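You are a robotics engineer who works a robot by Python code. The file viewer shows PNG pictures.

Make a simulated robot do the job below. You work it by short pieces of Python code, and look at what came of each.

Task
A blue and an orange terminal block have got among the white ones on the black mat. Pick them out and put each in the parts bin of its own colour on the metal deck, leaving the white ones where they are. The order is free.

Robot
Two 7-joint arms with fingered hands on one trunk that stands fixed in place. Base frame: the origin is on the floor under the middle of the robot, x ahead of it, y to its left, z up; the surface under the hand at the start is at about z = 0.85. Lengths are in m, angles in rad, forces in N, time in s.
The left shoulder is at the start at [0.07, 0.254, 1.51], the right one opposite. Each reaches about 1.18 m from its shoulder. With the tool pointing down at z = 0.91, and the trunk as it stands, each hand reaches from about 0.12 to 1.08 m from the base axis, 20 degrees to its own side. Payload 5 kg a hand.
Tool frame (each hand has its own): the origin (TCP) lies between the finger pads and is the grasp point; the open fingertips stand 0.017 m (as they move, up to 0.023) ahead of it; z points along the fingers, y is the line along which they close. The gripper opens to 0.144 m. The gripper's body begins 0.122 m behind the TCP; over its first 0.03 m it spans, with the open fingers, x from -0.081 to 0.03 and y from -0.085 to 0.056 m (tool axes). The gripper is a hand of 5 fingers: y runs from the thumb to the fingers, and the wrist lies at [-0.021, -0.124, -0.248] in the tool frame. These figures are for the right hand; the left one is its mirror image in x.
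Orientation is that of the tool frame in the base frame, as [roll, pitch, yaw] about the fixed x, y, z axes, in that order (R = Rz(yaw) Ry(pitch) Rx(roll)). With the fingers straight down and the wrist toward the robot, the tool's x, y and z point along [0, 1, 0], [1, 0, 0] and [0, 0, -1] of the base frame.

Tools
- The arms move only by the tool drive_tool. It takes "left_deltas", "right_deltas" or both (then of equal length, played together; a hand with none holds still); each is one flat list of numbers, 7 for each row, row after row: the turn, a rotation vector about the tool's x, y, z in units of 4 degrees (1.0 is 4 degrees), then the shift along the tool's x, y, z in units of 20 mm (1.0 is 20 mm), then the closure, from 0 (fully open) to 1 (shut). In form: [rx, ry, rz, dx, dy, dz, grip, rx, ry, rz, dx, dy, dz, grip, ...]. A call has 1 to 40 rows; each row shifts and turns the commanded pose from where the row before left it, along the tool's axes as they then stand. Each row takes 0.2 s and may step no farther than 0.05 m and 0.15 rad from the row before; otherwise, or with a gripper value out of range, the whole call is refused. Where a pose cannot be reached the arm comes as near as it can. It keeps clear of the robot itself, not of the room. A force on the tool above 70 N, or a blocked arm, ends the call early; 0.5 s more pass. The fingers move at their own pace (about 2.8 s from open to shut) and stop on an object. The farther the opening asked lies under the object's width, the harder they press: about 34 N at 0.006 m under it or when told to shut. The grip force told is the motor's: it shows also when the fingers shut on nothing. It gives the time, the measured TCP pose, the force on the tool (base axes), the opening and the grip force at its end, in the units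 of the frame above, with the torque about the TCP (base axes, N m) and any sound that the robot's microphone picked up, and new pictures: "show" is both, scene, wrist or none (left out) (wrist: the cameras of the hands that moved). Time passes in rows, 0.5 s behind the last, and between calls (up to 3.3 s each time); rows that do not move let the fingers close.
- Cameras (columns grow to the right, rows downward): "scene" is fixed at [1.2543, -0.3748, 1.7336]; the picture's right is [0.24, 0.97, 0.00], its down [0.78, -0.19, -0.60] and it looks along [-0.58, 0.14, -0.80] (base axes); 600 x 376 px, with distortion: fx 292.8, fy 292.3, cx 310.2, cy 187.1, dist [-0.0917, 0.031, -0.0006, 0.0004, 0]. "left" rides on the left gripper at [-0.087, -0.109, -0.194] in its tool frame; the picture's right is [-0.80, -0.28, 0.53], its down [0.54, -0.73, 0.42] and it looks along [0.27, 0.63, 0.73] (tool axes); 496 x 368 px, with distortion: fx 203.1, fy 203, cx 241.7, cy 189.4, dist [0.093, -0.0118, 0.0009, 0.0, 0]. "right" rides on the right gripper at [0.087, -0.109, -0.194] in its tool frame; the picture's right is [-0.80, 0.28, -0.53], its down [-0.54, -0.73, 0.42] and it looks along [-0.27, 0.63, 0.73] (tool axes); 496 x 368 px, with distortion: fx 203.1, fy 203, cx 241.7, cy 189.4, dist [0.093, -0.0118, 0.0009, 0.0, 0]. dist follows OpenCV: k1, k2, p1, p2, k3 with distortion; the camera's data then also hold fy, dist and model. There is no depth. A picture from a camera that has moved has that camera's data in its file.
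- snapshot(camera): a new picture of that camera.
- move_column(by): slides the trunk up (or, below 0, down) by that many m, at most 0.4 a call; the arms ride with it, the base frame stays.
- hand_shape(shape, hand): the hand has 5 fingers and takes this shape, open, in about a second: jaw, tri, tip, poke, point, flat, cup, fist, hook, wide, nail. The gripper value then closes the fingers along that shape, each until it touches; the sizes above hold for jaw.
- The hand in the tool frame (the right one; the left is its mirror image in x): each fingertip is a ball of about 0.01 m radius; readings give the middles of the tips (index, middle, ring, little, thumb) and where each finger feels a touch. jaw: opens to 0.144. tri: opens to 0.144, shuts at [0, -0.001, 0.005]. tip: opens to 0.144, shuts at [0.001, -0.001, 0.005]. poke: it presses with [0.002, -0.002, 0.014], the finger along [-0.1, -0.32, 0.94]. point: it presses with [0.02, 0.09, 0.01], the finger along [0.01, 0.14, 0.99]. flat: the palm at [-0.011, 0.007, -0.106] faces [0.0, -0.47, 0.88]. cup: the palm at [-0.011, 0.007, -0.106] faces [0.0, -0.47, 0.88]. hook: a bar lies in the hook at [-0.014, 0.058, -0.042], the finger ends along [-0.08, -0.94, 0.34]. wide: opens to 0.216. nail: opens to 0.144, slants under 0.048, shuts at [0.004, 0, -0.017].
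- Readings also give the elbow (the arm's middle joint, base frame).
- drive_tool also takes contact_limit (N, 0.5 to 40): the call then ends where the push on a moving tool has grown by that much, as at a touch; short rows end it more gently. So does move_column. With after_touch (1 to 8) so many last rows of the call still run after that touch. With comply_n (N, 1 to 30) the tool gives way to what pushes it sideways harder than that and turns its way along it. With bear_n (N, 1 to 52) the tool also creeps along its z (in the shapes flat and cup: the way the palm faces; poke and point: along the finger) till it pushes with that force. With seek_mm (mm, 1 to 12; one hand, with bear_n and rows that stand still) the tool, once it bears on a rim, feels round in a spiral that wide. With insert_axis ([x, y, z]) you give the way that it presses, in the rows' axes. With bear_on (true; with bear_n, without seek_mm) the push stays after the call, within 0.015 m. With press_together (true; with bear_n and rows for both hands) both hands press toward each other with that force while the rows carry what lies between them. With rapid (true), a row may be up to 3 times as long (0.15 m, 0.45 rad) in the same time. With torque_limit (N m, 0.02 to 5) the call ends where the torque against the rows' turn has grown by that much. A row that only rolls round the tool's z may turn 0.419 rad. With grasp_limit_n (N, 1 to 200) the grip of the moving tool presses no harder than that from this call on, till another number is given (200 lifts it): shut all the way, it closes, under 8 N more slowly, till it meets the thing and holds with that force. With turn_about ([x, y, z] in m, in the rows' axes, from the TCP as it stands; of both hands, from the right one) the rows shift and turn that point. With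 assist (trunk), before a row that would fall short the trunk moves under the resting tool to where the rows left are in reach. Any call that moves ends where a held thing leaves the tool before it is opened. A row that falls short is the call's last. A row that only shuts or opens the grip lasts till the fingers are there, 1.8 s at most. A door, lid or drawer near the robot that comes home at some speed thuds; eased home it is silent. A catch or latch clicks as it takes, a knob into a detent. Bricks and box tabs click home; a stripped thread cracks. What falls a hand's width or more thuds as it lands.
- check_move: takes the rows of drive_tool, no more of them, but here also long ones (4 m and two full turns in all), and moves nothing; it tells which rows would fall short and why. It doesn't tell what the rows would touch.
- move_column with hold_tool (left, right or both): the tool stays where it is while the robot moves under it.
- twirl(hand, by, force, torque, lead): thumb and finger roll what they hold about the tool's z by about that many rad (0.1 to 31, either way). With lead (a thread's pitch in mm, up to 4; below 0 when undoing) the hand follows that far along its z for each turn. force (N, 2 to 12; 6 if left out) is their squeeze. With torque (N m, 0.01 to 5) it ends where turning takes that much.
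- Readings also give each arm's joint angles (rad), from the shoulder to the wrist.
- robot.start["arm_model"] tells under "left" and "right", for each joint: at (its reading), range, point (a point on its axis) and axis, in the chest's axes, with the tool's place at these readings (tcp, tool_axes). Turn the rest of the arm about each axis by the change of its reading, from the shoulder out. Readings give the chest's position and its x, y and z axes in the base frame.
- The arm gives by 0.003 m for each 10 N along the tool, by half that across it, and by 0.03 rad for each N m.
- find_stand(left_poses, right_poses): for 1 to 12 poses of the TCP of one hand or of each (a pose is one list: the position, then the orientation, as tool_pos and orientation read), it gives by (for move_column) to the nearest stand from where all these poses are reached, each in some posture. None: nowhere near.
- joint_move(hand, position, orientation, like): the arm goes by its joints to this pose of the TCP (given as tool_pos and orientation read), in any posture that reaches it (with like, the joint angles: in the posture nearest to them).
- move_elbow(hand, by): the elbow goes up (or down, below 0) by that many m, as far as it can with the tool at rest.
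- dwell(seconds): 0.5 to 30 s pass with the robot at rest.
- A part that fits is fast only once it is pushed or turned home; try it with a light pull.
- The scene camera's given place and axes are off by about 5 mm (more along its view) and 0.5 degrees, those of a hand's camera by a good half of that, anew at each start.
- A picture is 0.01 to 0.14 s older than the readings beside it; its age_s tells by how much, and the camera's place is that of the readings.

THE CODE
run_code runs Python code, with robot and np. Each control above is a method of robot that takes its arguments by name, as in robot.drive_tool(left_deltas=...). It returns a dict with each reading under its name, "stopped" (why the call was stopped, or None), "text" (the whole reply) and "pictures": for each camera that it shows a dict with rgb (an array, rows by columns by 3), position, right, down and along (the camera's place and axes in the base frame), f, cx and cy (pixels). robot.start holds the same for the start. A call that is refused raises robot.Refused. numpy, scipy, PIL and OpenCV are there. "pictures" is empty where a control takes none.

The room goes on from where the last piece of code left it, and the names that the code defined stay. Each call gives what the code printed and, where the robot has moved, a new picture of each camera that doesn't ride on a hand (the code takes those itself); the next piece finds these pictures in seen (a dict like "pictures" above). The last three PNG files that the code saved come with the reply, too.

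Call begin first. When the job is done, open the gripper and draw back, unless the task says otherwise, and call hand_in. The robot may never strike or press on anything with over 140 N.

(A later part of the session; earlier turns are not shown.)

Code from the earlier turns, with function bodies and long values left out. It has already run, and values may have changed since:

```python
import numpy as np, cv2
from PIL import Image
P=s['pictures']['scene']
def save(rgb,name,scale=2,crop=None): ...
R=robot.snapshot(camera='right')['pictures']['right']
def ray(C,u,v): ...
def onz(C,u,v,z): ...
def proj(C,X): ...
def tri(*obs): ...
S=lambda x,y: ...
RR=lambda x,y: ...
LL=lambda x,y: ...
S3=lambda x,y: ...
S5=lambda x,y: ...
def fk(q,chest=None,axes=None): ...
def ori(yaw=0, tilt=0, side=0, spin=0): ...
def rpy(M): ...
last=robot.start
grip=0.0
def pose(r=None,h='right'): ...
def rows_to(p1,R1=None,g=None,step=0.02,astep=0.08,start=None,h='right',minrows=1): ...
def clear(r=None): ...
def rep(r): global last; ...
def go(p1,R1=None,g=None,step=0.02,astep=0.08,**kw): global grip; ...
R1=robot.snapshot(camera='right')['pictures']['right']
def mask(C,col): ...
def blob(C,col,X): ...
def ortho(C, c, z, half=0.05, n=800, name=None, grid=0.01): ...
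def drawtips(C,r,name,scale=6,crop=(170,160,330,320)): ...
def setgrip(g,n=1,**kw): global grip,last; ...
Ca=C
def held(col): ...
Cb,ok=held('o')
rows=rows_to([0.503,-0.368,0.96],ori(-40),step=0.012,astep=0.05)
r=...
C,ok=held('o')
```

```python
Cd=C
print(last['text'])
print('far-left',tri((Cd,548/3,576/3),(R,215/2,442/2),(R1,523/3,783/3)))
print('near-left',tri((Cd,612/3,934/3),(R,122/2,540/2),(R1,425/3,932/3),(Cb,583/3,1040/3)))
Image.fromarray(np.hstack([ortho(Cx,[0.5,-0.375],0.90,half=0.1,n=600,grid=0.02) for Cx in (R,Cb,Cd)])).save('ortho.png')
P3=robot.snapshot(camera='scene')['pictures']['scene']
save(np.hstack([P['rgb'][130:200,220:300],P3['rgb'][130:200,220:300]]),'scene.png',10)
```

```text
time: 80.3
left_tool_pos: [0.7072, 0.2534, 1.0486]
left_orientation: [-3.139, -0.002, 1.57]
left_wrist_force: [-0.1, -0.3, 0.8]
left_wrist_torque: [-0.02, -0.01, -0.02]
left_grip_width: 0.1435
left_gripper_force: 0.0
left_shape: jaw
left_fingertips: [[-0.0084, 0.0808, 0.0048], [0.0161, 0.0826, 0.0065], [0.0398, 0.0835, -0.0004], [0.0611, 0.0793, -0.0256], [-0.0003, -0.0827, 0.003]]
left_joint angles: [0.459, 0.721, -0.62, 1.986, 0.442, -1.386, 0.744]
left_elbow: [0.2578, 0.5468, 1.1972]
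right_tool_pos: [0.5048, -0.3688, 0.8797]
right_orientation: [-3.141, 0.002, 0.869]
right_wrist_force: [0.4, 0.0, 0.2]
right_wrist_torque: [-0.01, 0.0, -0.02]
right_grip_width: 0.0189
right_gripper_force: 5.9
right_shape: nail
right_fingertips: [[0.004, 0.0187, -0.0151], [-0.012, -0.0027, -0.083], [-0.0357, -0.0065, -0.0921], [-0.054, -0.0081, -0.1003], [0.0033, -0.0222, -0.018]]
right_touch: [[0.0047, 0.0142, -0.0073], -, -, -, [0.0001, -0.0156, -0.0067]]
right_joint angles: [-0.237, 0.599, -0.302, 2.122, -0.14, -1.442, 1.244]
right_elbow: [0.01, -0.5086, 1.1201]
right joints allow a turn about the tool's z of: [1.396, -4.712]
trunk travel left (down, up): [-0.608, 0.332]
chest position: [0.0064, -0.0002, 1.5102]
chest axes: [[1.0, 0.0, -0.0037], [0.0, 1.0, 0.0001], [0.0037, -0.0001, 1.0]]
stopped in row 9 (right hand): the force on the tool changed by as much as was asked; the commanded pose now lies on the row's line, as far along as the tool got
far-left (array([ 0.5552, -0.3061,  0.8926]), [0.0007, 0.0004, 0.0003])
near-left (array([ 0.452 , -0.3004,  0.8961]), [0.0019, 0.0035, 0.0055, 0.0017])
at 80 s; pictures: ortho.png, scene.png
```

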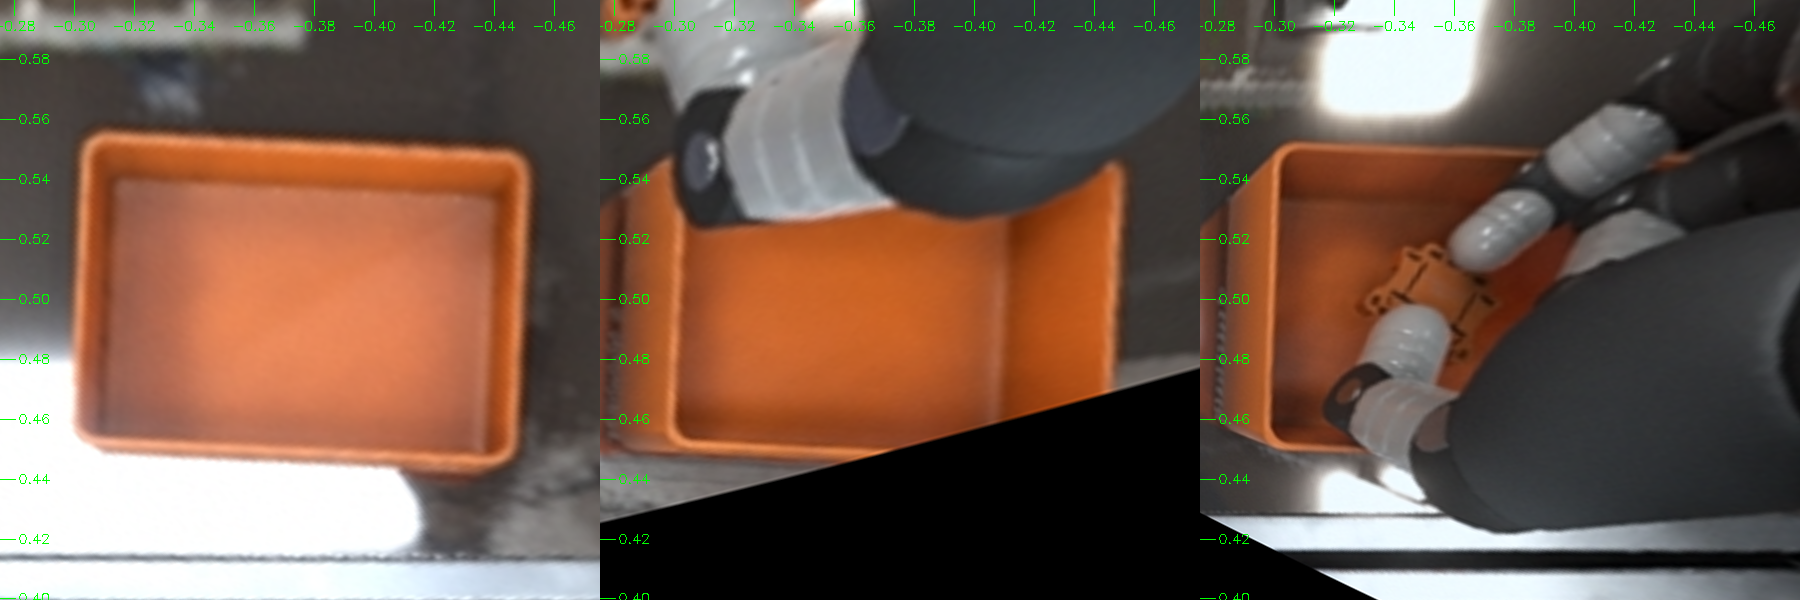

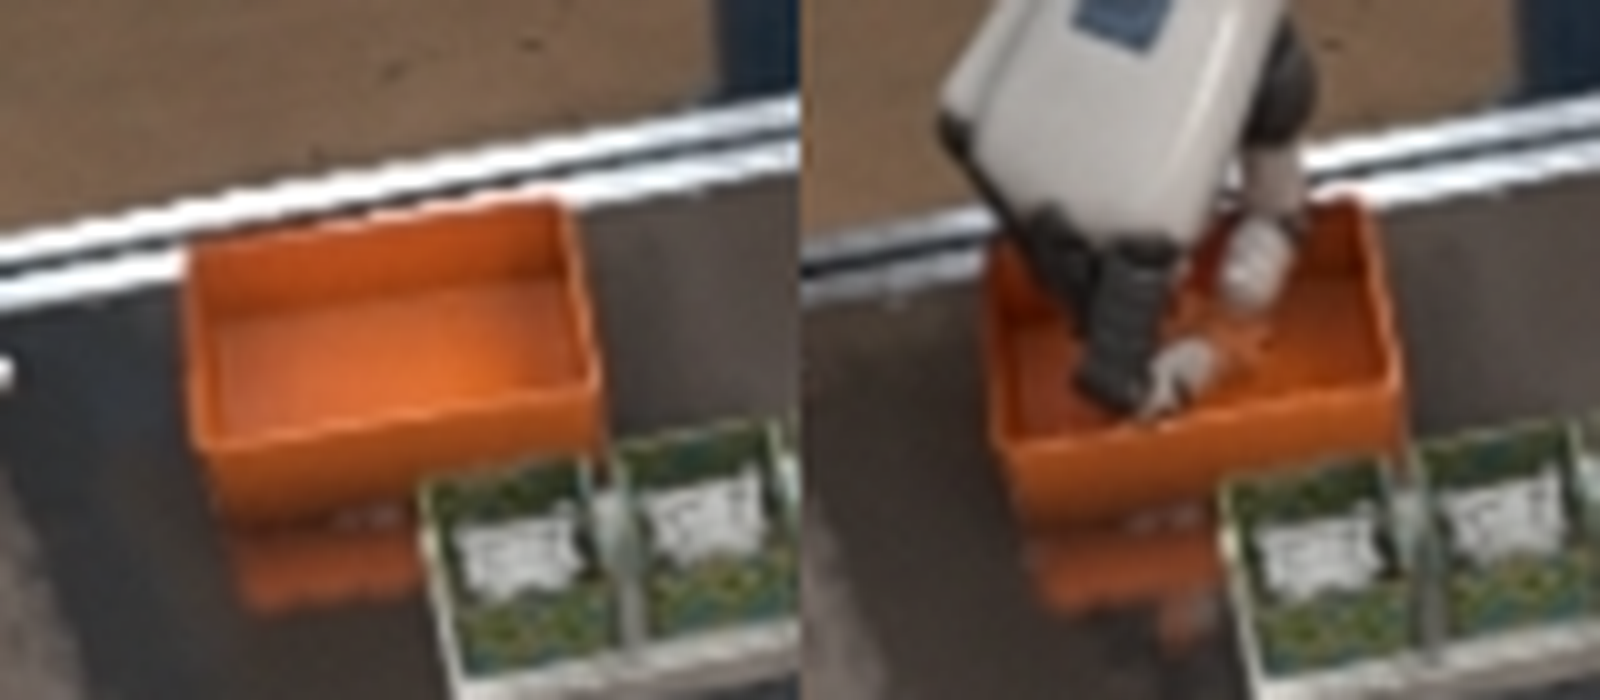

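```python
r=go([0.503,-0.368,0.85],ori(-40),step=0.002,contact_limit=3)
r=rep(robot.dwell(seconds=0.5));print(r['right_mean force'],r['right_wrist_torque'])
C,ok=held('o');save(C['rgb'],'right.png',3)
```

```text
t 81.4 stop stopped in row 3 (right hand): the force on the tool changed by as much as was asked; the commanded pose now lies on the row's line, as far along as the tool got pos [0.5049, -0.3683, 0.8789] ori [3.141, 0.003, 0.879] F [0.3, 0.5, -0.2] w 0.0191 gf 6.1 elb [0.0087, -0.5107, 1.1217] clear (np.float64(0.202), np.float64(0.344)) chest 1.5102
    right_touch: [[0.004, 0.0146, -0.0069], -, -, -, [0.0, -0.0144, -0.0072]]
t 81.9 stop None pos [0.5048, -0.3683, 0.8789] ori [3.141, 0.003, 0.879] F [-0.7, 0.2, -0.2] w 0.0191 gf 5.7 elb [0.0087, -0.5107, 1.1217] clear (np.float64(0.202), np.float64(0.344)) chest 1.5102
    right_touch: [[0.0034, 0.014, -0.0072], -, -, -, [0.0006, -0.0152, -0.0067]]
[0.29, -0.27, 0.39] [-0.01, 0.01, -0.01]
   held px 2867 229.7 231.1
at 82 s; pictures: scene, right.png
```

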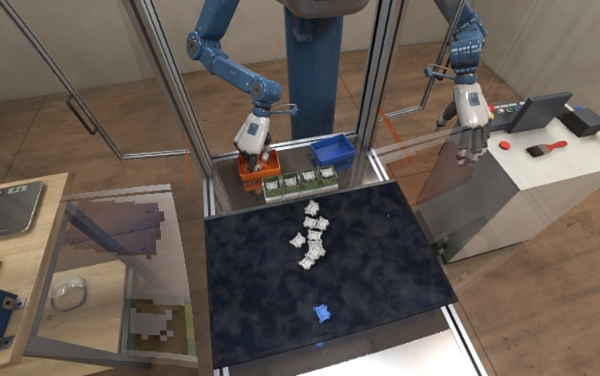

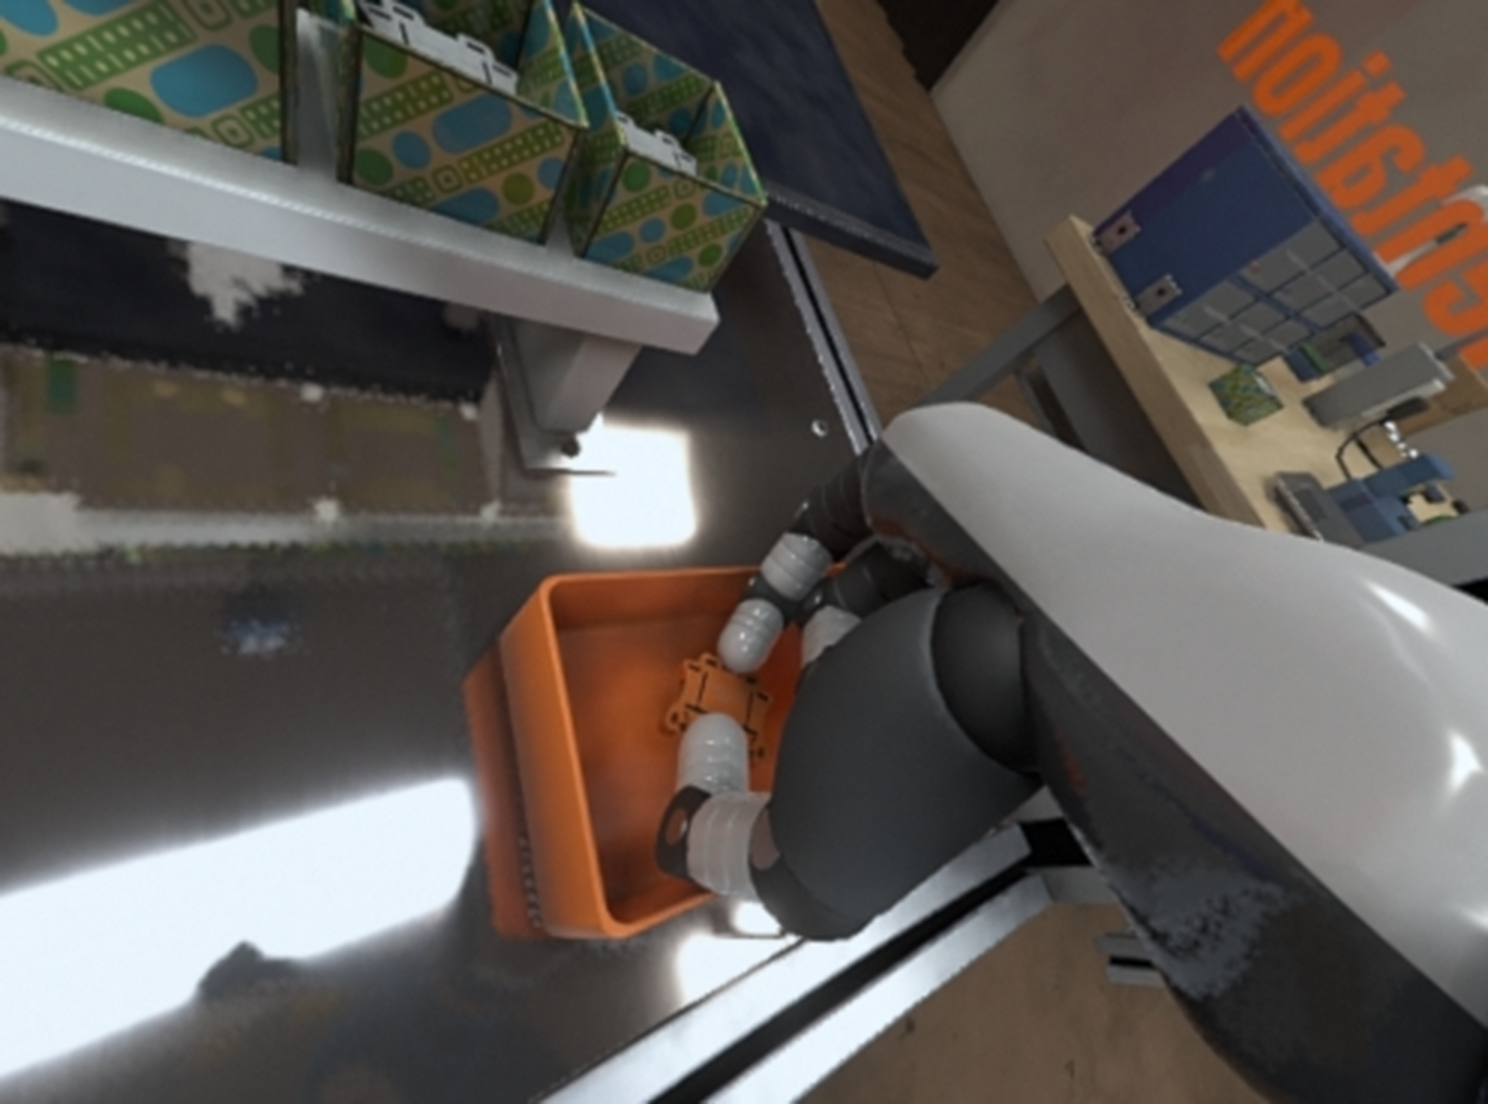

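```python
r=go([0.505,-0.370,0.90],ori(-40),step=0.005)
print(robot.check_move(right_deltas=rows_to([0.508,-0.378,0.90],ori(-68),astep=0.05))['text'])
r=go([0.508,-0.378,0.90],ori(-68),step=0.005,astep=0.05)
r=go([0.508,-0.378,0.85],ori(-68),step=0.003,contact_limit=2.5)
C,ok=held('o');save(C['rgb'],'right.png',3);print(r['right_joint angles'])
```

```text
t 83.3 stop None pos [0.5044, -0.3688, 0.8996] ori [3.14, 0.001, 0.87] F [-0.3, -0.3, -1.7] w 0.0191 gf 5.7 elb [0.0128, -0.5096, 1.1239] clear (np.float64(0.201), np.float64(0.344)) chest 1.5102
    right_touch: [[0.0044, 0.0136, -0.0072], -, -, -, [0.0009, -0.0151, -0.006]]
every row is in reach
right fingertips at the last pose, as now bent (base frame): [[0.52, -0.395, 0.915], [0.497, -0.381, 0.983], [0.473, -0.387, 0.993], [0.457, -0.391, 1.0], [0.503, -0.356, 0.918]]
t 85.8 stop None pos [0.509, -0.3782, 0.9015] ori [-3.14, -0.002, 0.388] F [-0.8, 0.0, -1.2] w 0.0195 gf 6.4 elb [0.0413, -0.4289, 1.0774] clear (np.float64(0.193), np.float64(0.311)) chest 1.5101
    right_touch: [[0.0052, 0.0124, -0.0075], -, -, -, [-0.0002, -0.0162, -0.0071]]
t 89.9 stop stopped in row 18 (right hand): the force on the tool changed by as much as was asked; the commanded pose now lies on the row's line, as far along as the tool got pos [0.5081, -0.379, 0.8528] ori [3.141, 0.002, 0.38] F [-0.9, -0.7, 0.4] w 0.0199 gf 6.0 elb [0.0327, -0.4238, 1.076] clear (np.float64(0.192), np.float64(0.31)) chest 1.5104
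    right_touch: [[0.0041, 0.0145, -0.0071], -, -, -, [0.0007, -0.0148, -0.0069]]
   held px 2912 230.4 231.5
[-0.164, 0.387, -0.258, 1.991, -0.325, -1.684, 1.489]
at 90 s; pictures: scene, right.png
```

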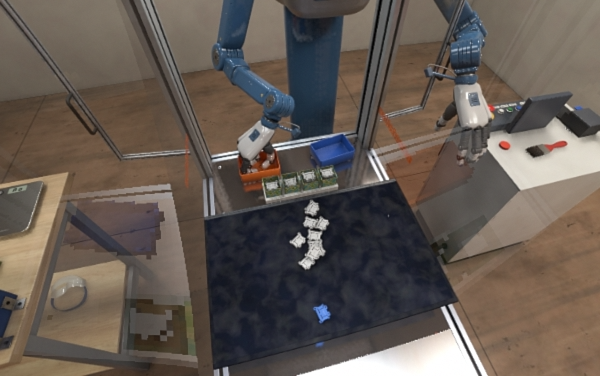

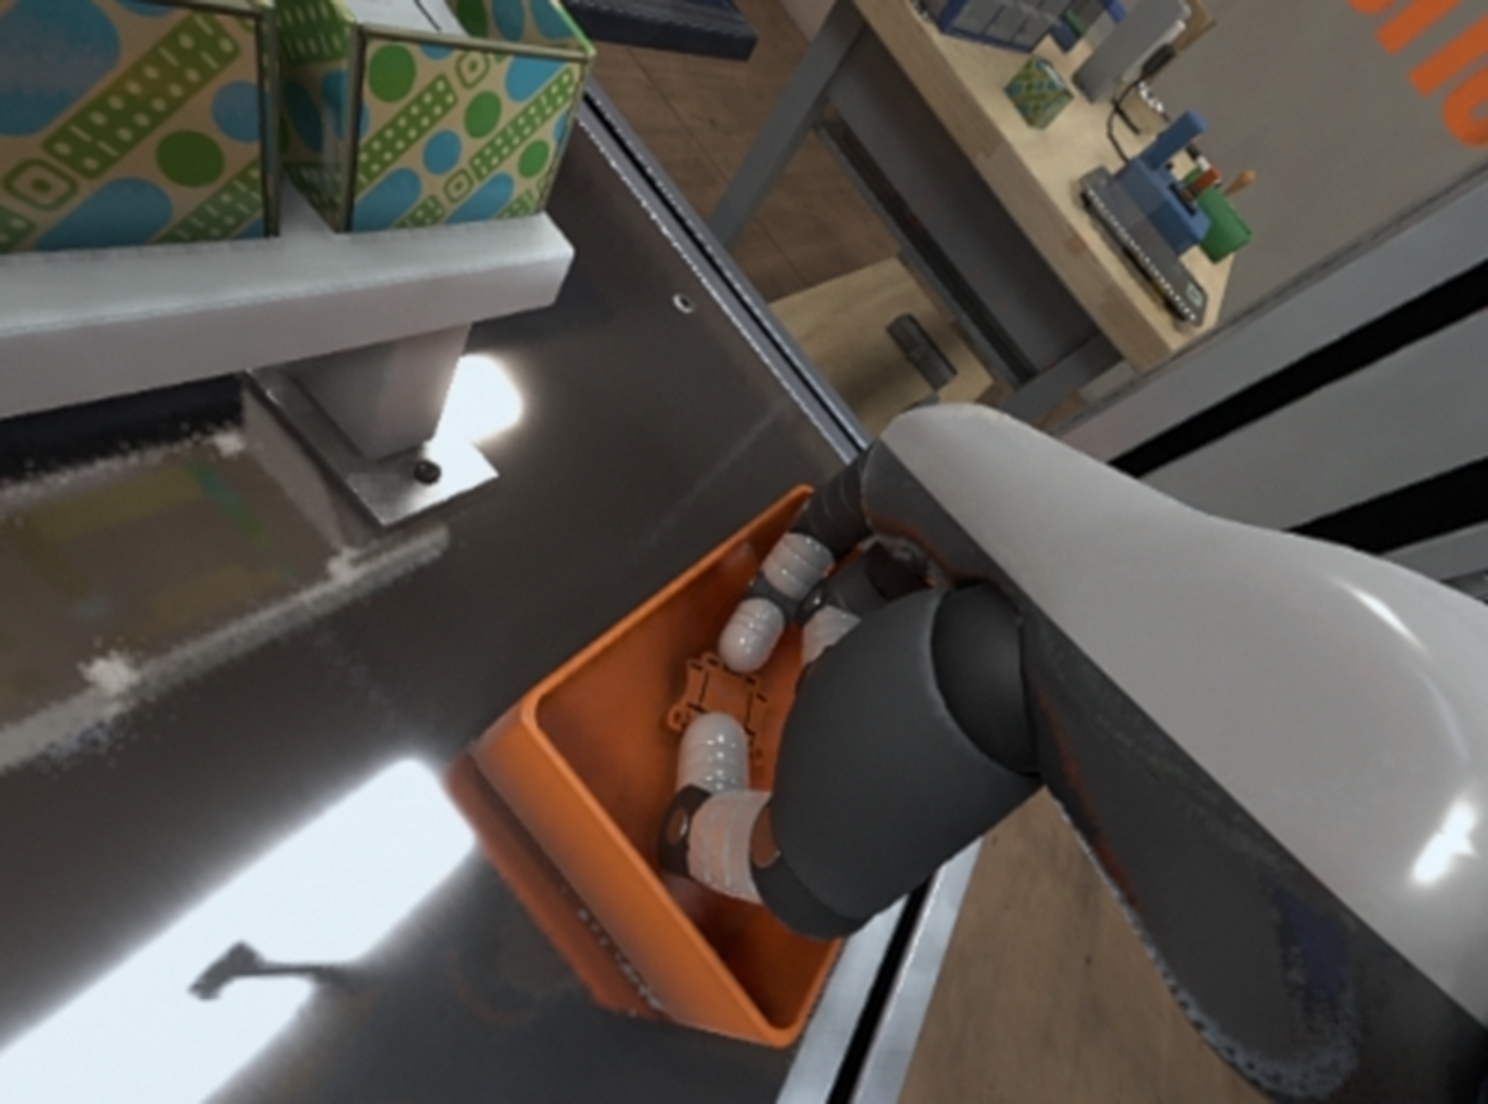

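```python
r=go([0.508,-0.379,0.856],ori(-68),step=0.003)
r=setgrip(0.78,4)
r=go([0.508,-0.379,0.90],ori(-68),step=0.005,contact_limit=4)
r=go([0.508,-0.375,0.97],ori(-60),step=0.012)
C=robot.snapshot(camera='right')['pictures']['right'];save(C['rgb'],'right.png',3)
```

```text
t 90.6 stop None pos [0.5085, -0.3774, 0.8544] ori [3.139, 0.004, 0.387] F [0.5, 0.1, -0.4] w 0.0199 gf 5.2 elb [0.0313, -0.4236, 1.0779] clear (np.float64(0.194), np.float64(0.309)) chest 1.5104
    right_touch: [[0.0038, 0.014, -0.0074], -, -, -, [0.0004, -0.0147, -0.0064]]
0.78 w 0.0325 gf 0.1 gap 0.036 [ 0.0029  0.0278 -0.0161] [ 0.0029 -0.0282 -0.0175] [-0.0113 -0.0059 -0.0671] F [0.1, 0.4, 0.7] pos [0.5083, -0.3775, 0.8542] None []
t 94.9 stop None pos [0.5072, -0.3803, 0.9017] ori [3.14, 0.001, 0.382] F [-0.9, -0.8, 0.2] w 0.0325 gf 0.0 elb [0.04, -0.4248, 1.0796] clear (np.float64(0.19), np.float64(0.312)) chest 1.5104
t 96.4 stop None pos [0.5077, -0.3749, 0.9702] ori [3.139, 0.002, 0.52] F [-0.1, -0.4, 0.4] w 0.0325 gf 0.1 elb [0.0493, -0.4549, 1.0884] clear (np.float64(0.194), np.float64(0.317)) chest 1.5105
at 96 s; pictures: scene, right.png
```

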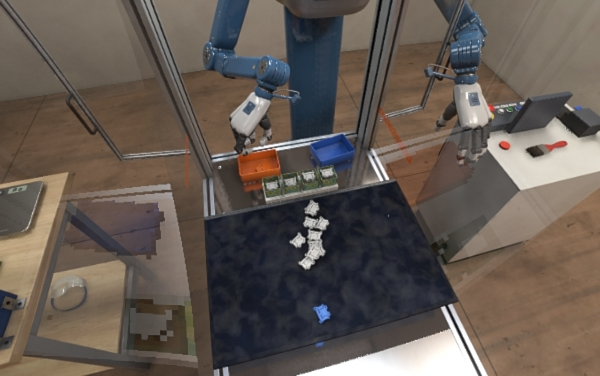

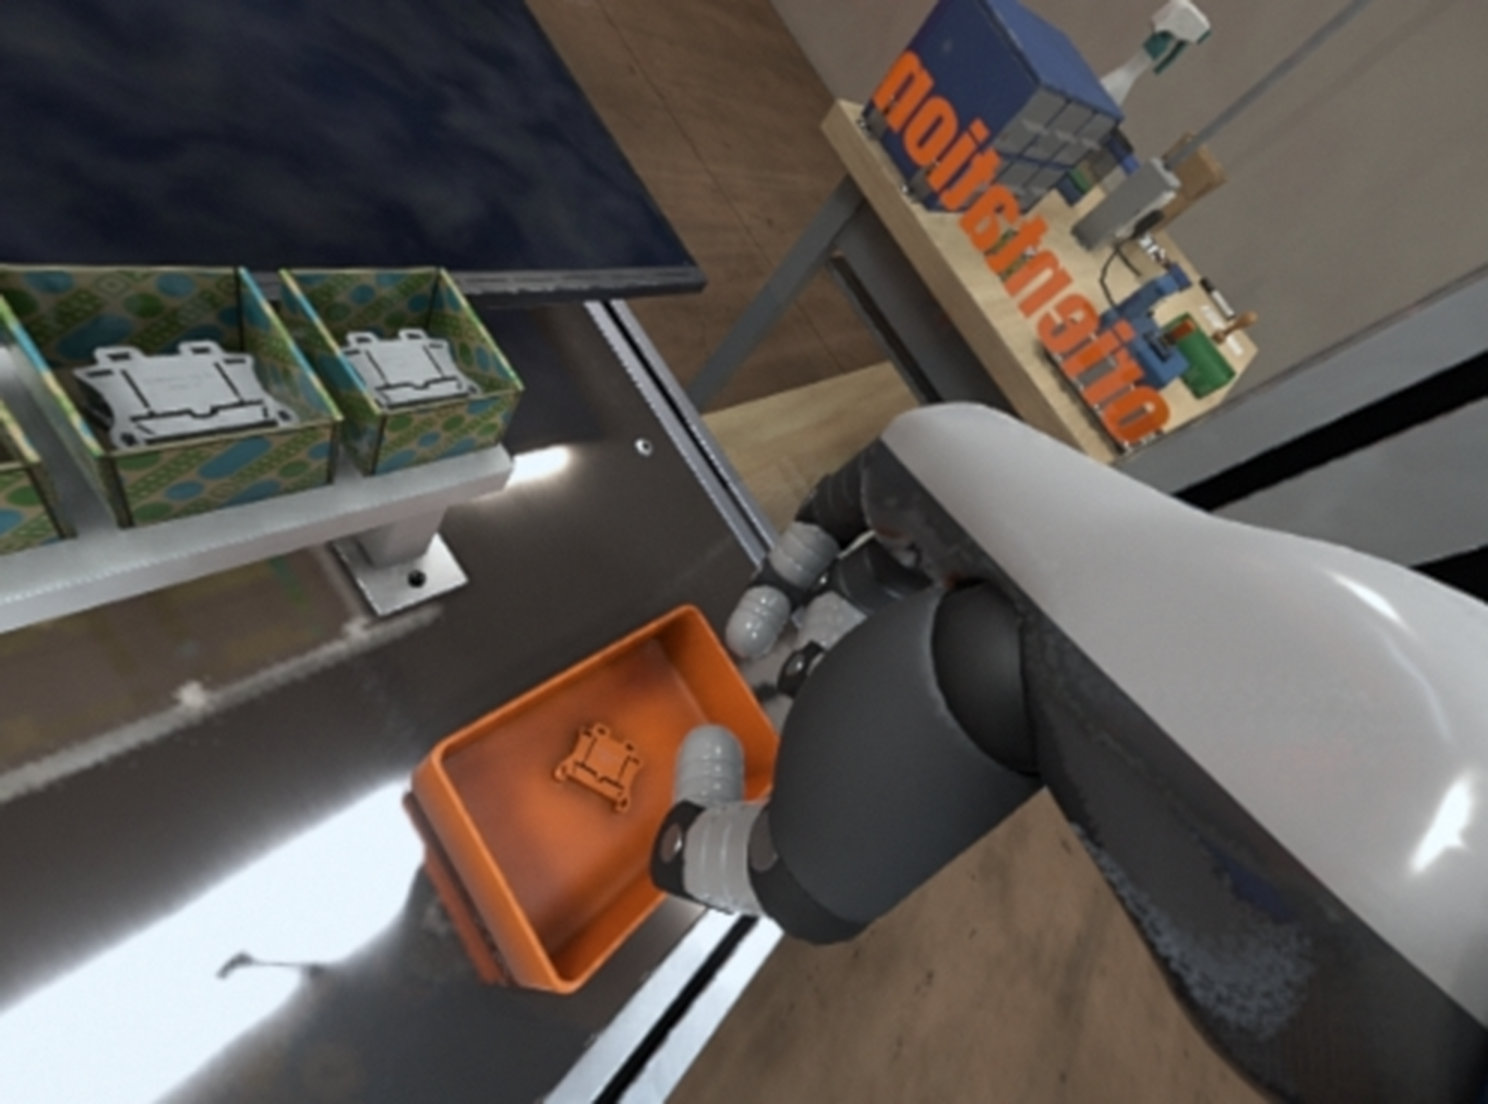

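```python
for p,y in (([0.54,-0.29,1.04],-25),([0.62,-0.21,1.08],0),([0.74,-0.18,1.09],0),([0.86,-0.18,1.08],0)):
    r=go(p,ori(y),step=0.02,astep=0.08)
    if r['stopped'] or min(clear())<0.1: break
else:
    r=rep(robot.hand_shape(shape='poke',hand='right'));print('poke',r['right_fingertips'])
    C=robot.snapshot(camera='right')['pictures']['right'];save(C['rgb'],'poke.png',2)
    r=rep(robot.hand_shape(shape='point',hand='right'));print('point',r['right_fingertips'])
    C=robot.snapshot(camera='right')['pictures']['right'];save(C['rgb'],'point.png',2)
```

```text
t 98.4 stop None pos [0.5403, -0.2906, 1.0376] ori [-3.14, 0.001, 1.134] F [-0.3, -0.7, -0.5] w 0.0325 gf 0.0 elb [0.0992, -0.4993, 1.1114] clear (np.float64(0.202), np.float64(0.296)) chest 1.5104
t 100.4 stop None pos [0.6192, -0.2092, 1.0836] ori [3.137, 0.0, 1.577] F [0.5, 0.4, 0.0] w 0.0325 gf 0.1 elb [0.2074, -0.4914, 1.1272] clear (np.float64(0.156), np.float64(0.249)) chest 1.5102
t 102.8 stop None pos [0.741, -0.181, 1.0911] ori [-3.136, -0.001, 1.567] F [0.7, 0.5, -0.7] w 0.0321 gf 0.1 elb [0.2991, -0.4336, 1.1421] clear (np.float64(0.152), np.float64(0.219)) chest 1.5103
t 104.5 stop None pos [0.8612, -0.1823, 1.0793] ori [3.141, 0.001, 1.568] F [-0.8, -0.7, -0.5] w 0.0321 gf 0.1 elb [0.3692, -0.3948, 1.1791] clear (np.float64(0.178), np.float64(0.221)) chest 1.5107
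t 106.1 stop None pos [0.8598, -0.1795, 1.0767] ori [3.138, 0.001, 1.569] F [-0.3, -0.2, 0.8] w 0.0 gf 0.0 elb [0.3697, -0.3922, 1.173] clear (np.float64(0.178), np.float64(0.22)) chest 1.5105
poke [[0.004, 0.0032, 0.0048], [-0.0123, -0.0051, -0.064], [-0.0346, -0.0096, -0.0762], [-0.0527, -0.0123, -0.0806], [0.0135, -0.001, -0.0558]]
t 107.7 stop None pos [0.8599, -0.1794, 1.0767] ori [3.138, 0.001, 1.569] F [-0.1, -0.9, 0.2] w 0.0 gf 0.0 elb [0.3697, -0.3922, 1.173] clear (np.float64(0.179), np.float64(0.22)) chest 1.5105
point [[0.0185, 0.087, 0.0023], [-0.0134, -0.0115, -0.0747], [-0.0354, -0.0151, -0.0814], [-0.0535, -0.0152, -0.0881], [0.0259, 0.0458, -0.0363]]
at 108 s; pictures: scene, poke.png, point.png
```

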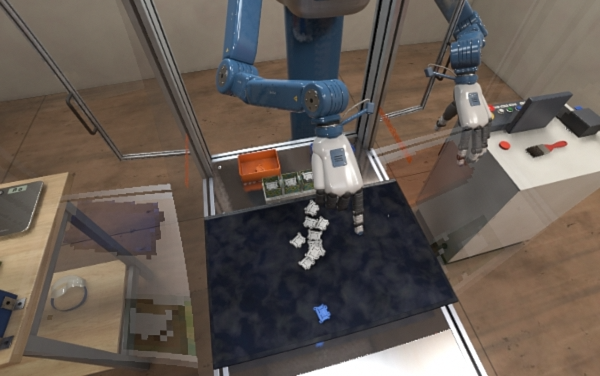

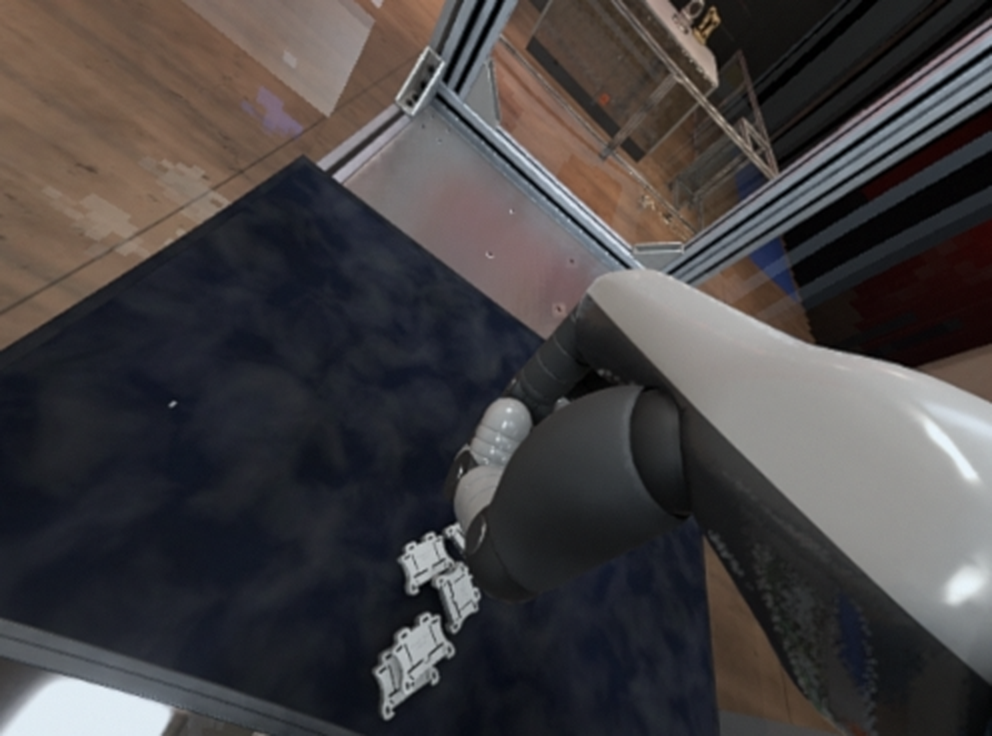

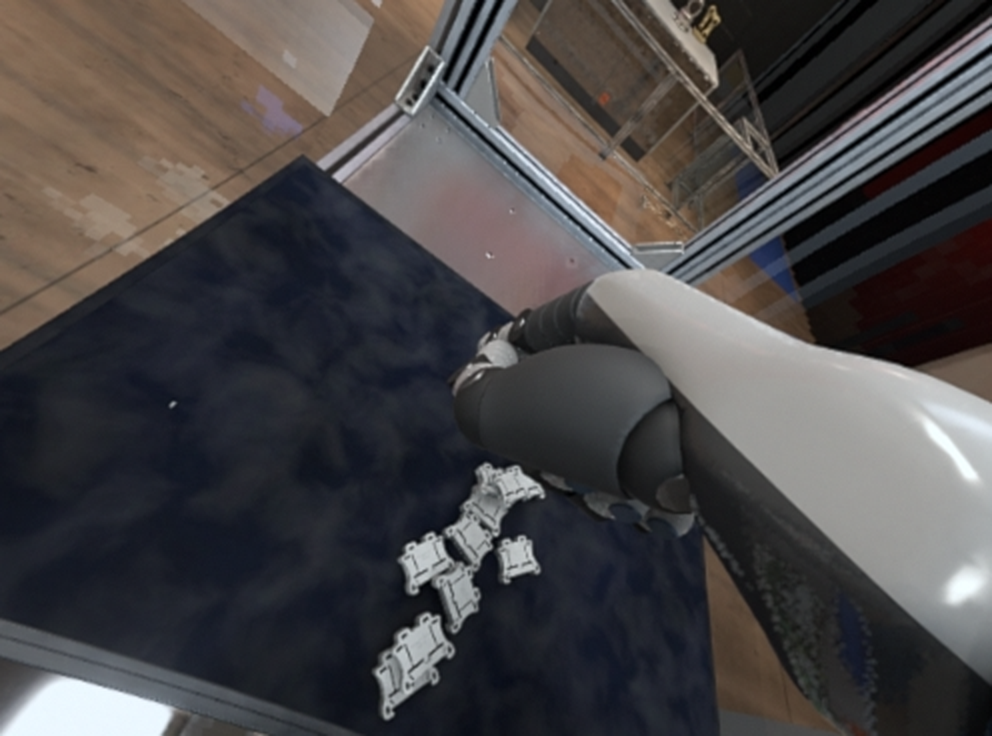

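```python
TIP=np.array([0.0185,0.087,0.0023])
def tipgo(X,M,**kw): return go(np.array(X)-M@TIP,M,**kw)
def tippos():
    p,M=pose();return (p+M@np.array(last['right_fingertips'][0])).round(4)
Mb=ori(-10,12)
for X in ([1.092,-0.291,0.958],[1.125,-0.285,0.95],[1.0,-0.19,0.958]):
    print(X,robot.check_move(right_deltas=rows_to(np.array(X)-Mb@TIP,Mb))['text'].split('\n')[0])
r=tipgo([1.02,-0.25,1.07],Mb,step=0.015,astep=0.05)
B1=robot.snapshot(camera='right')['pictures']['right']
if min(clear())>0.12:
    r=tipgo([1.08,-0.32,1.05],Mb,step=0.012)
r=rep(robot.dwell(seconds=0.5))
B2=robot.snapshot(camera='right')['pictures']['right'];save(B2['rgb'],'right.png',3)
Image.fromarray(np.hstack([ortho(C,[1.092,-0.291],0.949,n=600) for C in (B1,B2,P)])).save('ortho.png')
print(tippos(),r['right_joint angles'])
```

```text
[1.092, -0.291, 0.958] every row is in reach
[1.125, -0.285, 0.95] every row is in reach
[1.0, -0.19, 0.958] every row is in reach
t 110.0 stop None pos [0.9306, -0.2534, 1.0558] ori [2.936, -0.003, 1.402] F [-0.6, -0.3, -0.2] w 0.0 gf 0.1 elb [0.3589, -0.4006, 1.174] clear (np.float64(0.173), np.float64(0.285)) chest 1.5105
t 112.2 stop None pos [0.9934, -0.3227, 1.0345] ori [2.932, -0.002, 1.397] F [0.2, -0.1, -0.5] w 0.0 gf 0.0 elb [0.3911, -0.4059, 1.2028] clear (np.float64(0.164), np.float64(0.355)) chest 1.5096
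t 112.7 stop None pos [0.9937, -0.3226, 1.0342] ori [2.932, -0.002, 1.397] F [0.2, 1.1, -0.4] w 0.0 gf 0.0 elb [0.3911, -0.4059, 1.2028] clear (np.float64(0.165), np.float64(0.354)) chest 1.5096
[ 1.0787 -0.3187  1.0477] [0.737, 0.363, -0.461, 1.185, 0.185, -0.983, 0.518]
at 113 s; pictures: scene, right.png, ortho.png
```

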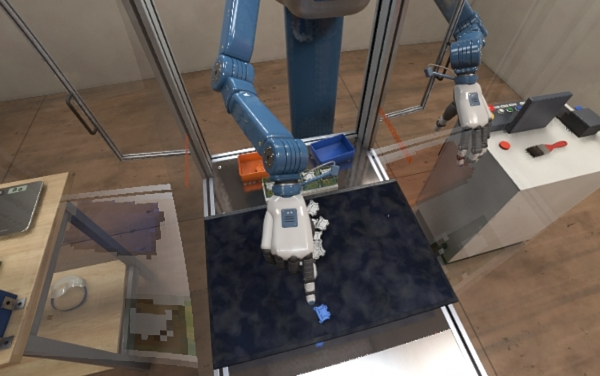

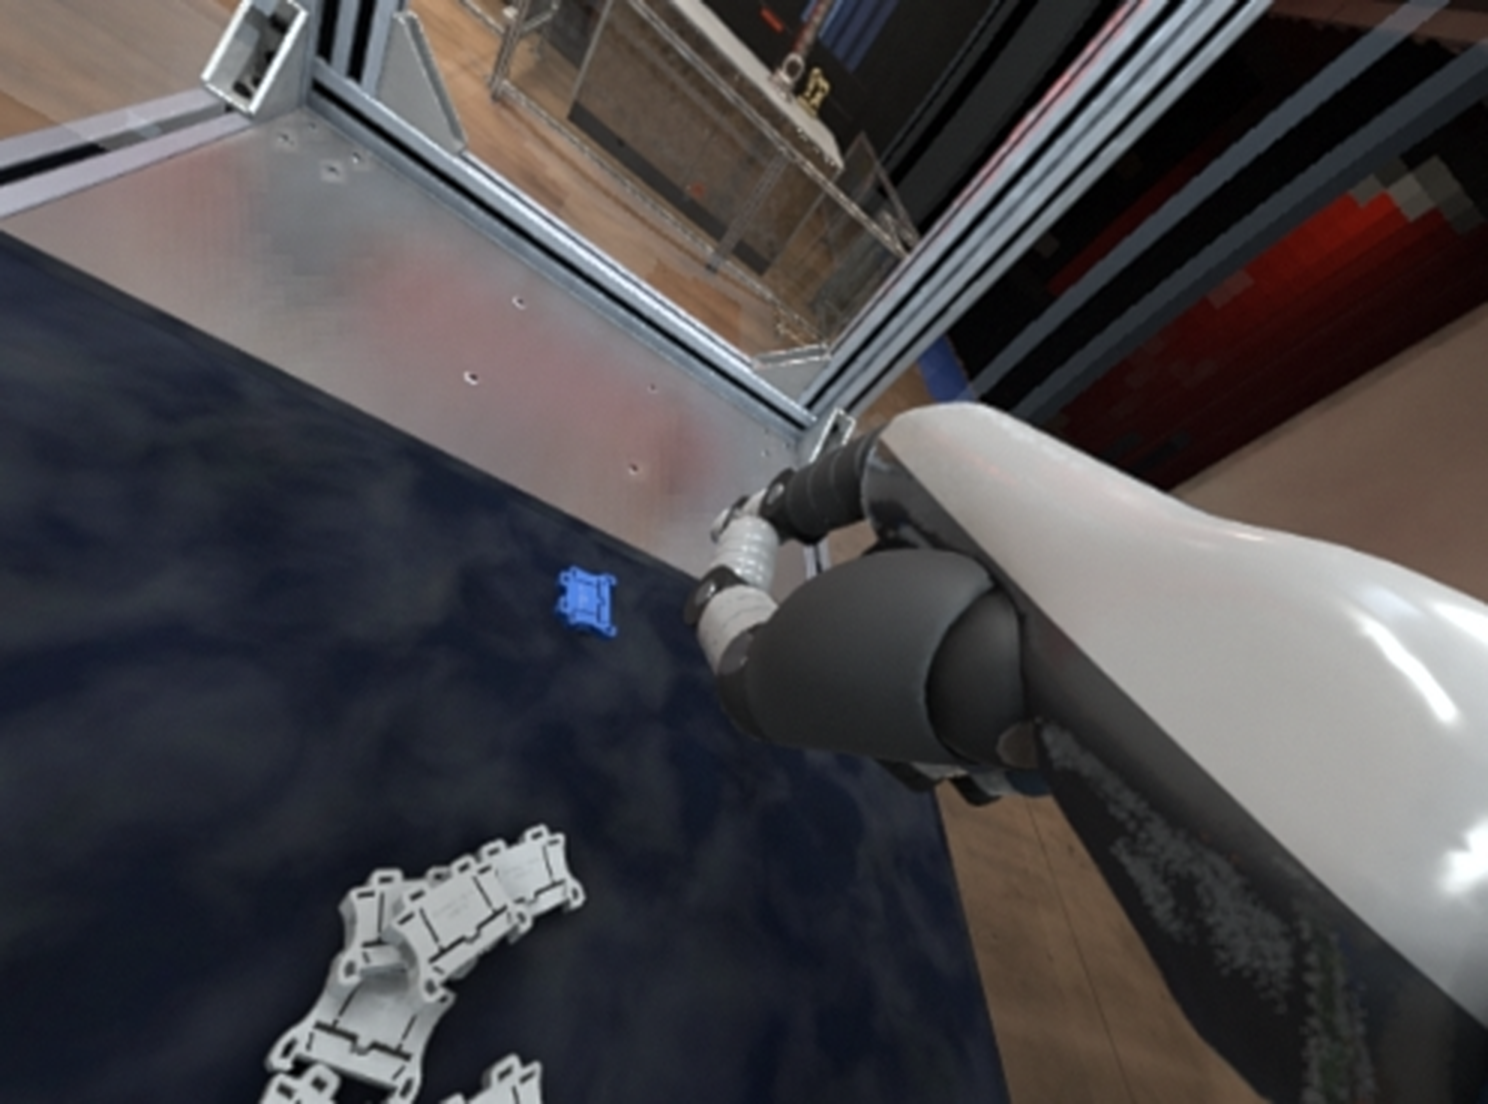

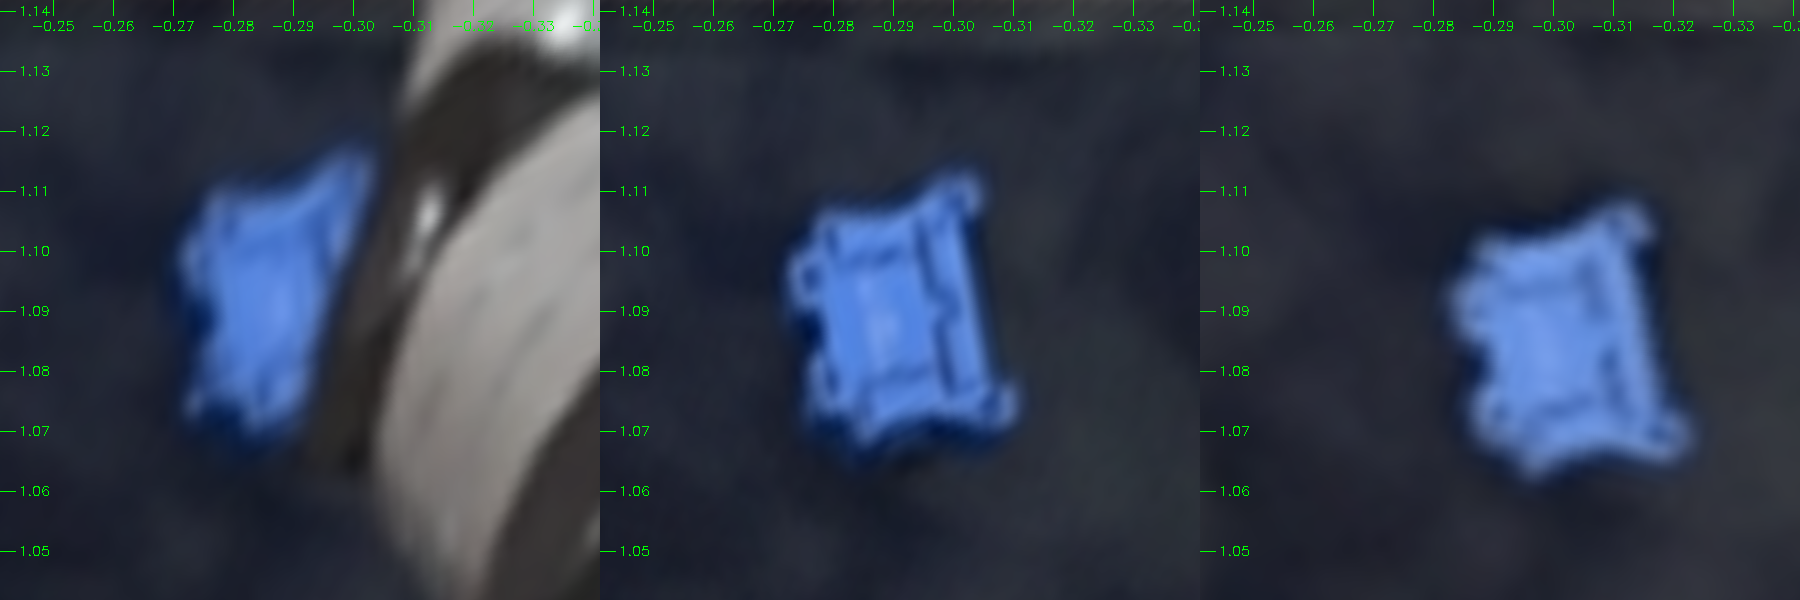

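```python
r=tipgo([1.088,-0.286,0.985],Mb,step=0.008)
P4=robot.snapshot(camera='scene')['pictures']['scene']
b0=onz(*blob(P,'b',[1.085,-0.303,0.949]),0.949);b1=onz(*blob(P4,'b',[1.085,-0.303,0.949]),0.949);print(b0,b1,tippos())
if np.linalg.norm(b0-b1)<0.015:
    r=tipgo([1.088,-0.285,0.948],Mb,step=0.002,contact_limit=2.5)
print(tippos())
P4=robot.snapshot(camera='scene')['pictures']['scene'];save(P4['rgb'],'scene.png',6,(250,220,400,350))
C=robot.snapshot(camera='right')['pictures']['right'];save(C['rgb'],'right.png',3)
```

```text
t 115.1 stop None pos [0.9999, -0.2879, 0.9703] ori [2.932, 0.0, 1.396] F [-0.7, 0.8, 0.1] w 0.0 gf 0.1 elb [0.3929, -0.37, 1.1903] clear (np.float64(0.2), np.float64(0.321)) chest 1.5096
[ 1.08466162 -0.3021342   0.949     ] [ 1.08724279 -0.30342812  0.949     ] [ 1.0849 -0.284   0.9838]
t 118.9 stop stopped in row 16 (right hand): the force on the tool changed by as much as was asked; the commanded pose now lies on the row's line, as far along as the tool got pos [1.0025, -0.2897, 0.9412] ori [2.929, 0.0, 1.396] F [0.8, -0.2, -0.2] w 0.1361 gf 0.1 elb [0.3945, -0.3616, 1.1875] clear (np.float64(0.208), np.float64(0.322)) chest 1.5096
[ 1.0921 -0.2866  0.9615]
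at 119 s; pictures: scene, scene.png, right.png
```

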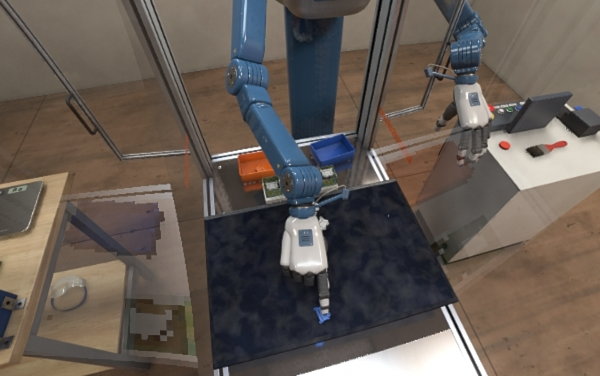

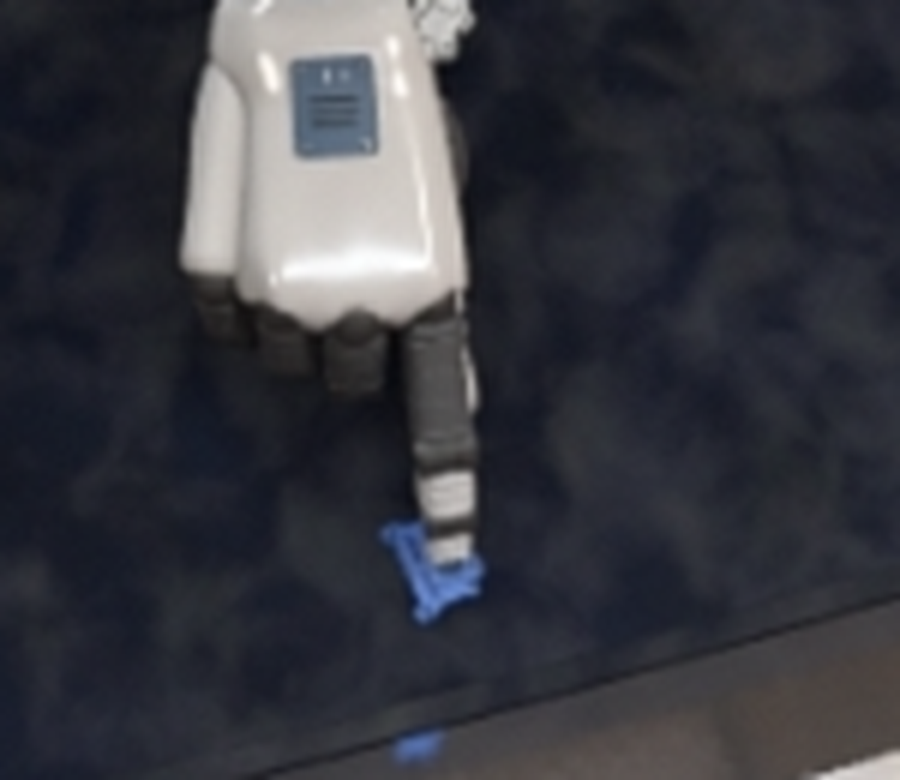

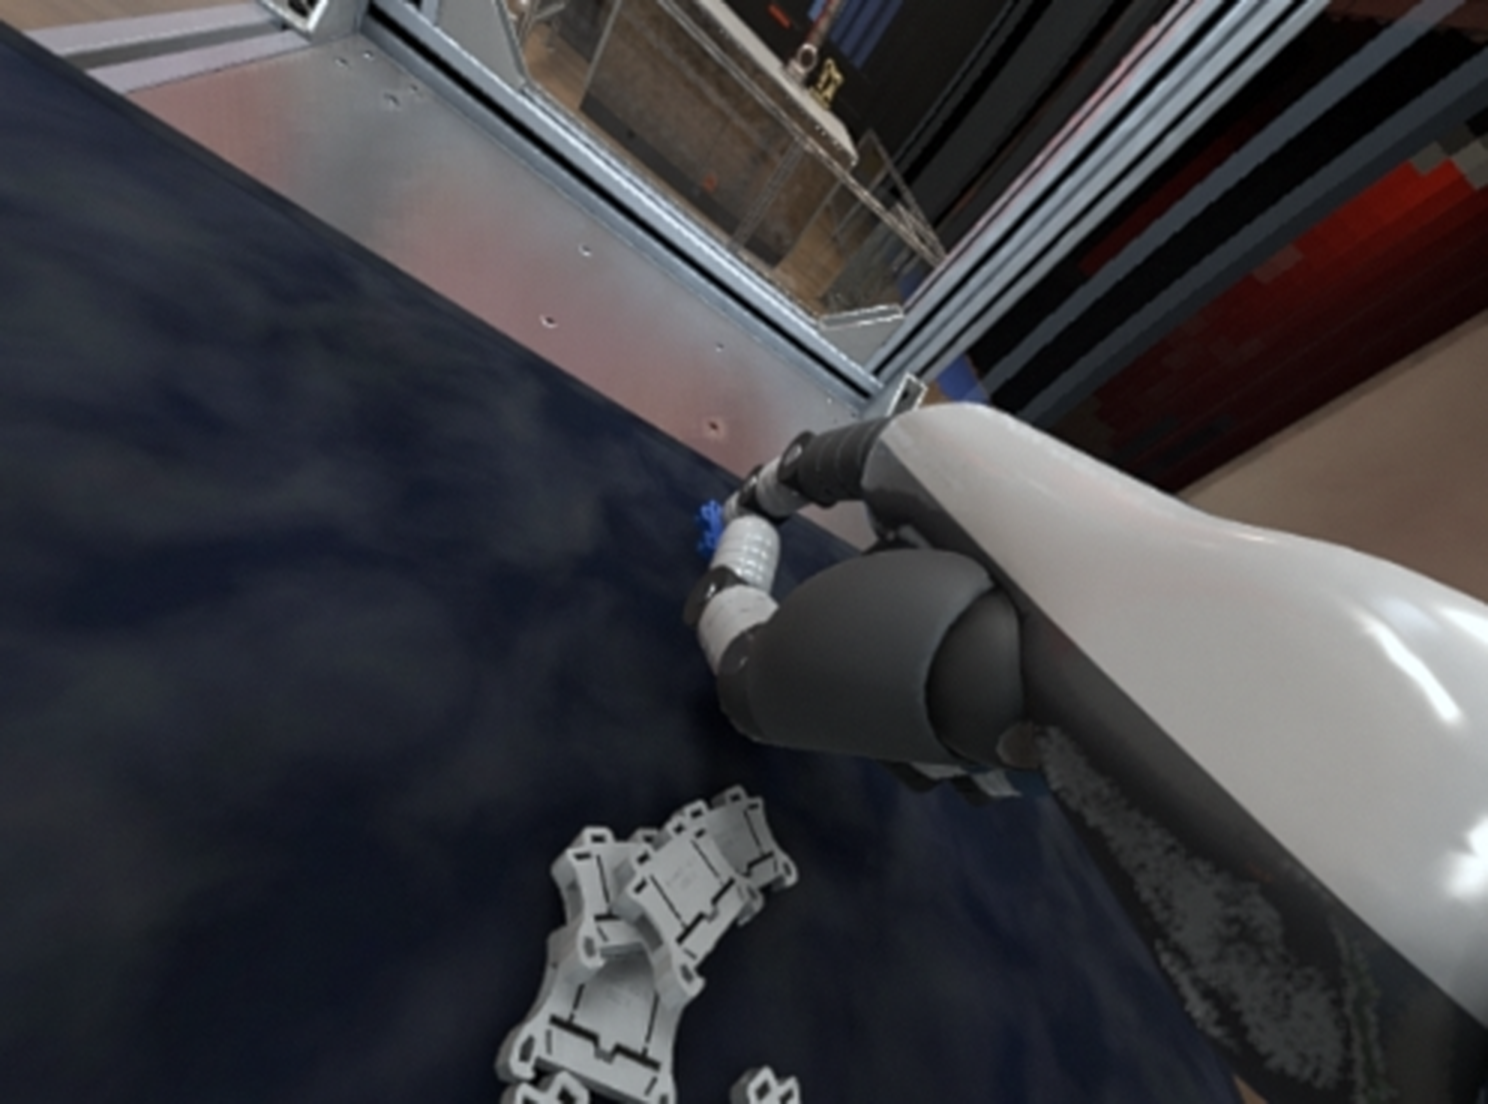

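```python
print(last['right_fingertips'],grip)
r=setgrip(grip,4,bear_n=2);print(tippos(),r.get('right_mean force'))
p,M=pose()
r=go(p+[-0.02,0.022,0],M,step=0.003,bear_n=2);print(tippos(),r['right_fingertips'])
P4=robot.snapshot(camera='scene')['pictures']['scene'];save(P4['rgb'],'scene.png',6,(250,220,400,350))
```

```text
[[0.0186, 0.09, -0.0013], [-0.0128, -0.0103, -0.0823], [-0.0358, -0.0133, -0.0888], [-0.0521, -0.014, -0.0954], [0.0248, 0.0435, -0.0372]] 0.78
0.78 w 0.0 gf 0.0 gap 0.0385 [ 0.019   0.0891 -0.001 ] [ 0.0248  0.0435 -0.0372] [-0.0128 -0.0103 -0.0823] F [-0.3, 0.0, 0.0] pos [1.002, -0.2896, 0.9408] None []
[ 1.0909 -0.286   0.9606] [-0.11, -0.05, -0.22]
t 122.7 stop None pos [0.985, -0.269, 0.9363] ori [2.916, -0.003, 1.394] F [0.6, -1.4, 3.3] w 0.0 gf 0.1 elb [0.3787, -0.3592, 1.1734] clear (np.float64(0.214), np.float64(0.299)) chest 1.5097
    right_touch: [[0.0201, 0.0887, 0.0078], -, -, -, -]
[ 1.075  -0.2653  0.9559] [[0.0195, 0.0901, 0.0006], [-0.0128, -0.0103, -0.0823], [-0.0358, -0.0133, -0.0888], [-0.0521, -0.014, -0.0954], [0.0248, 0.0435, -0.0372]]
at 123 s; pictures: scene, scene.png
```

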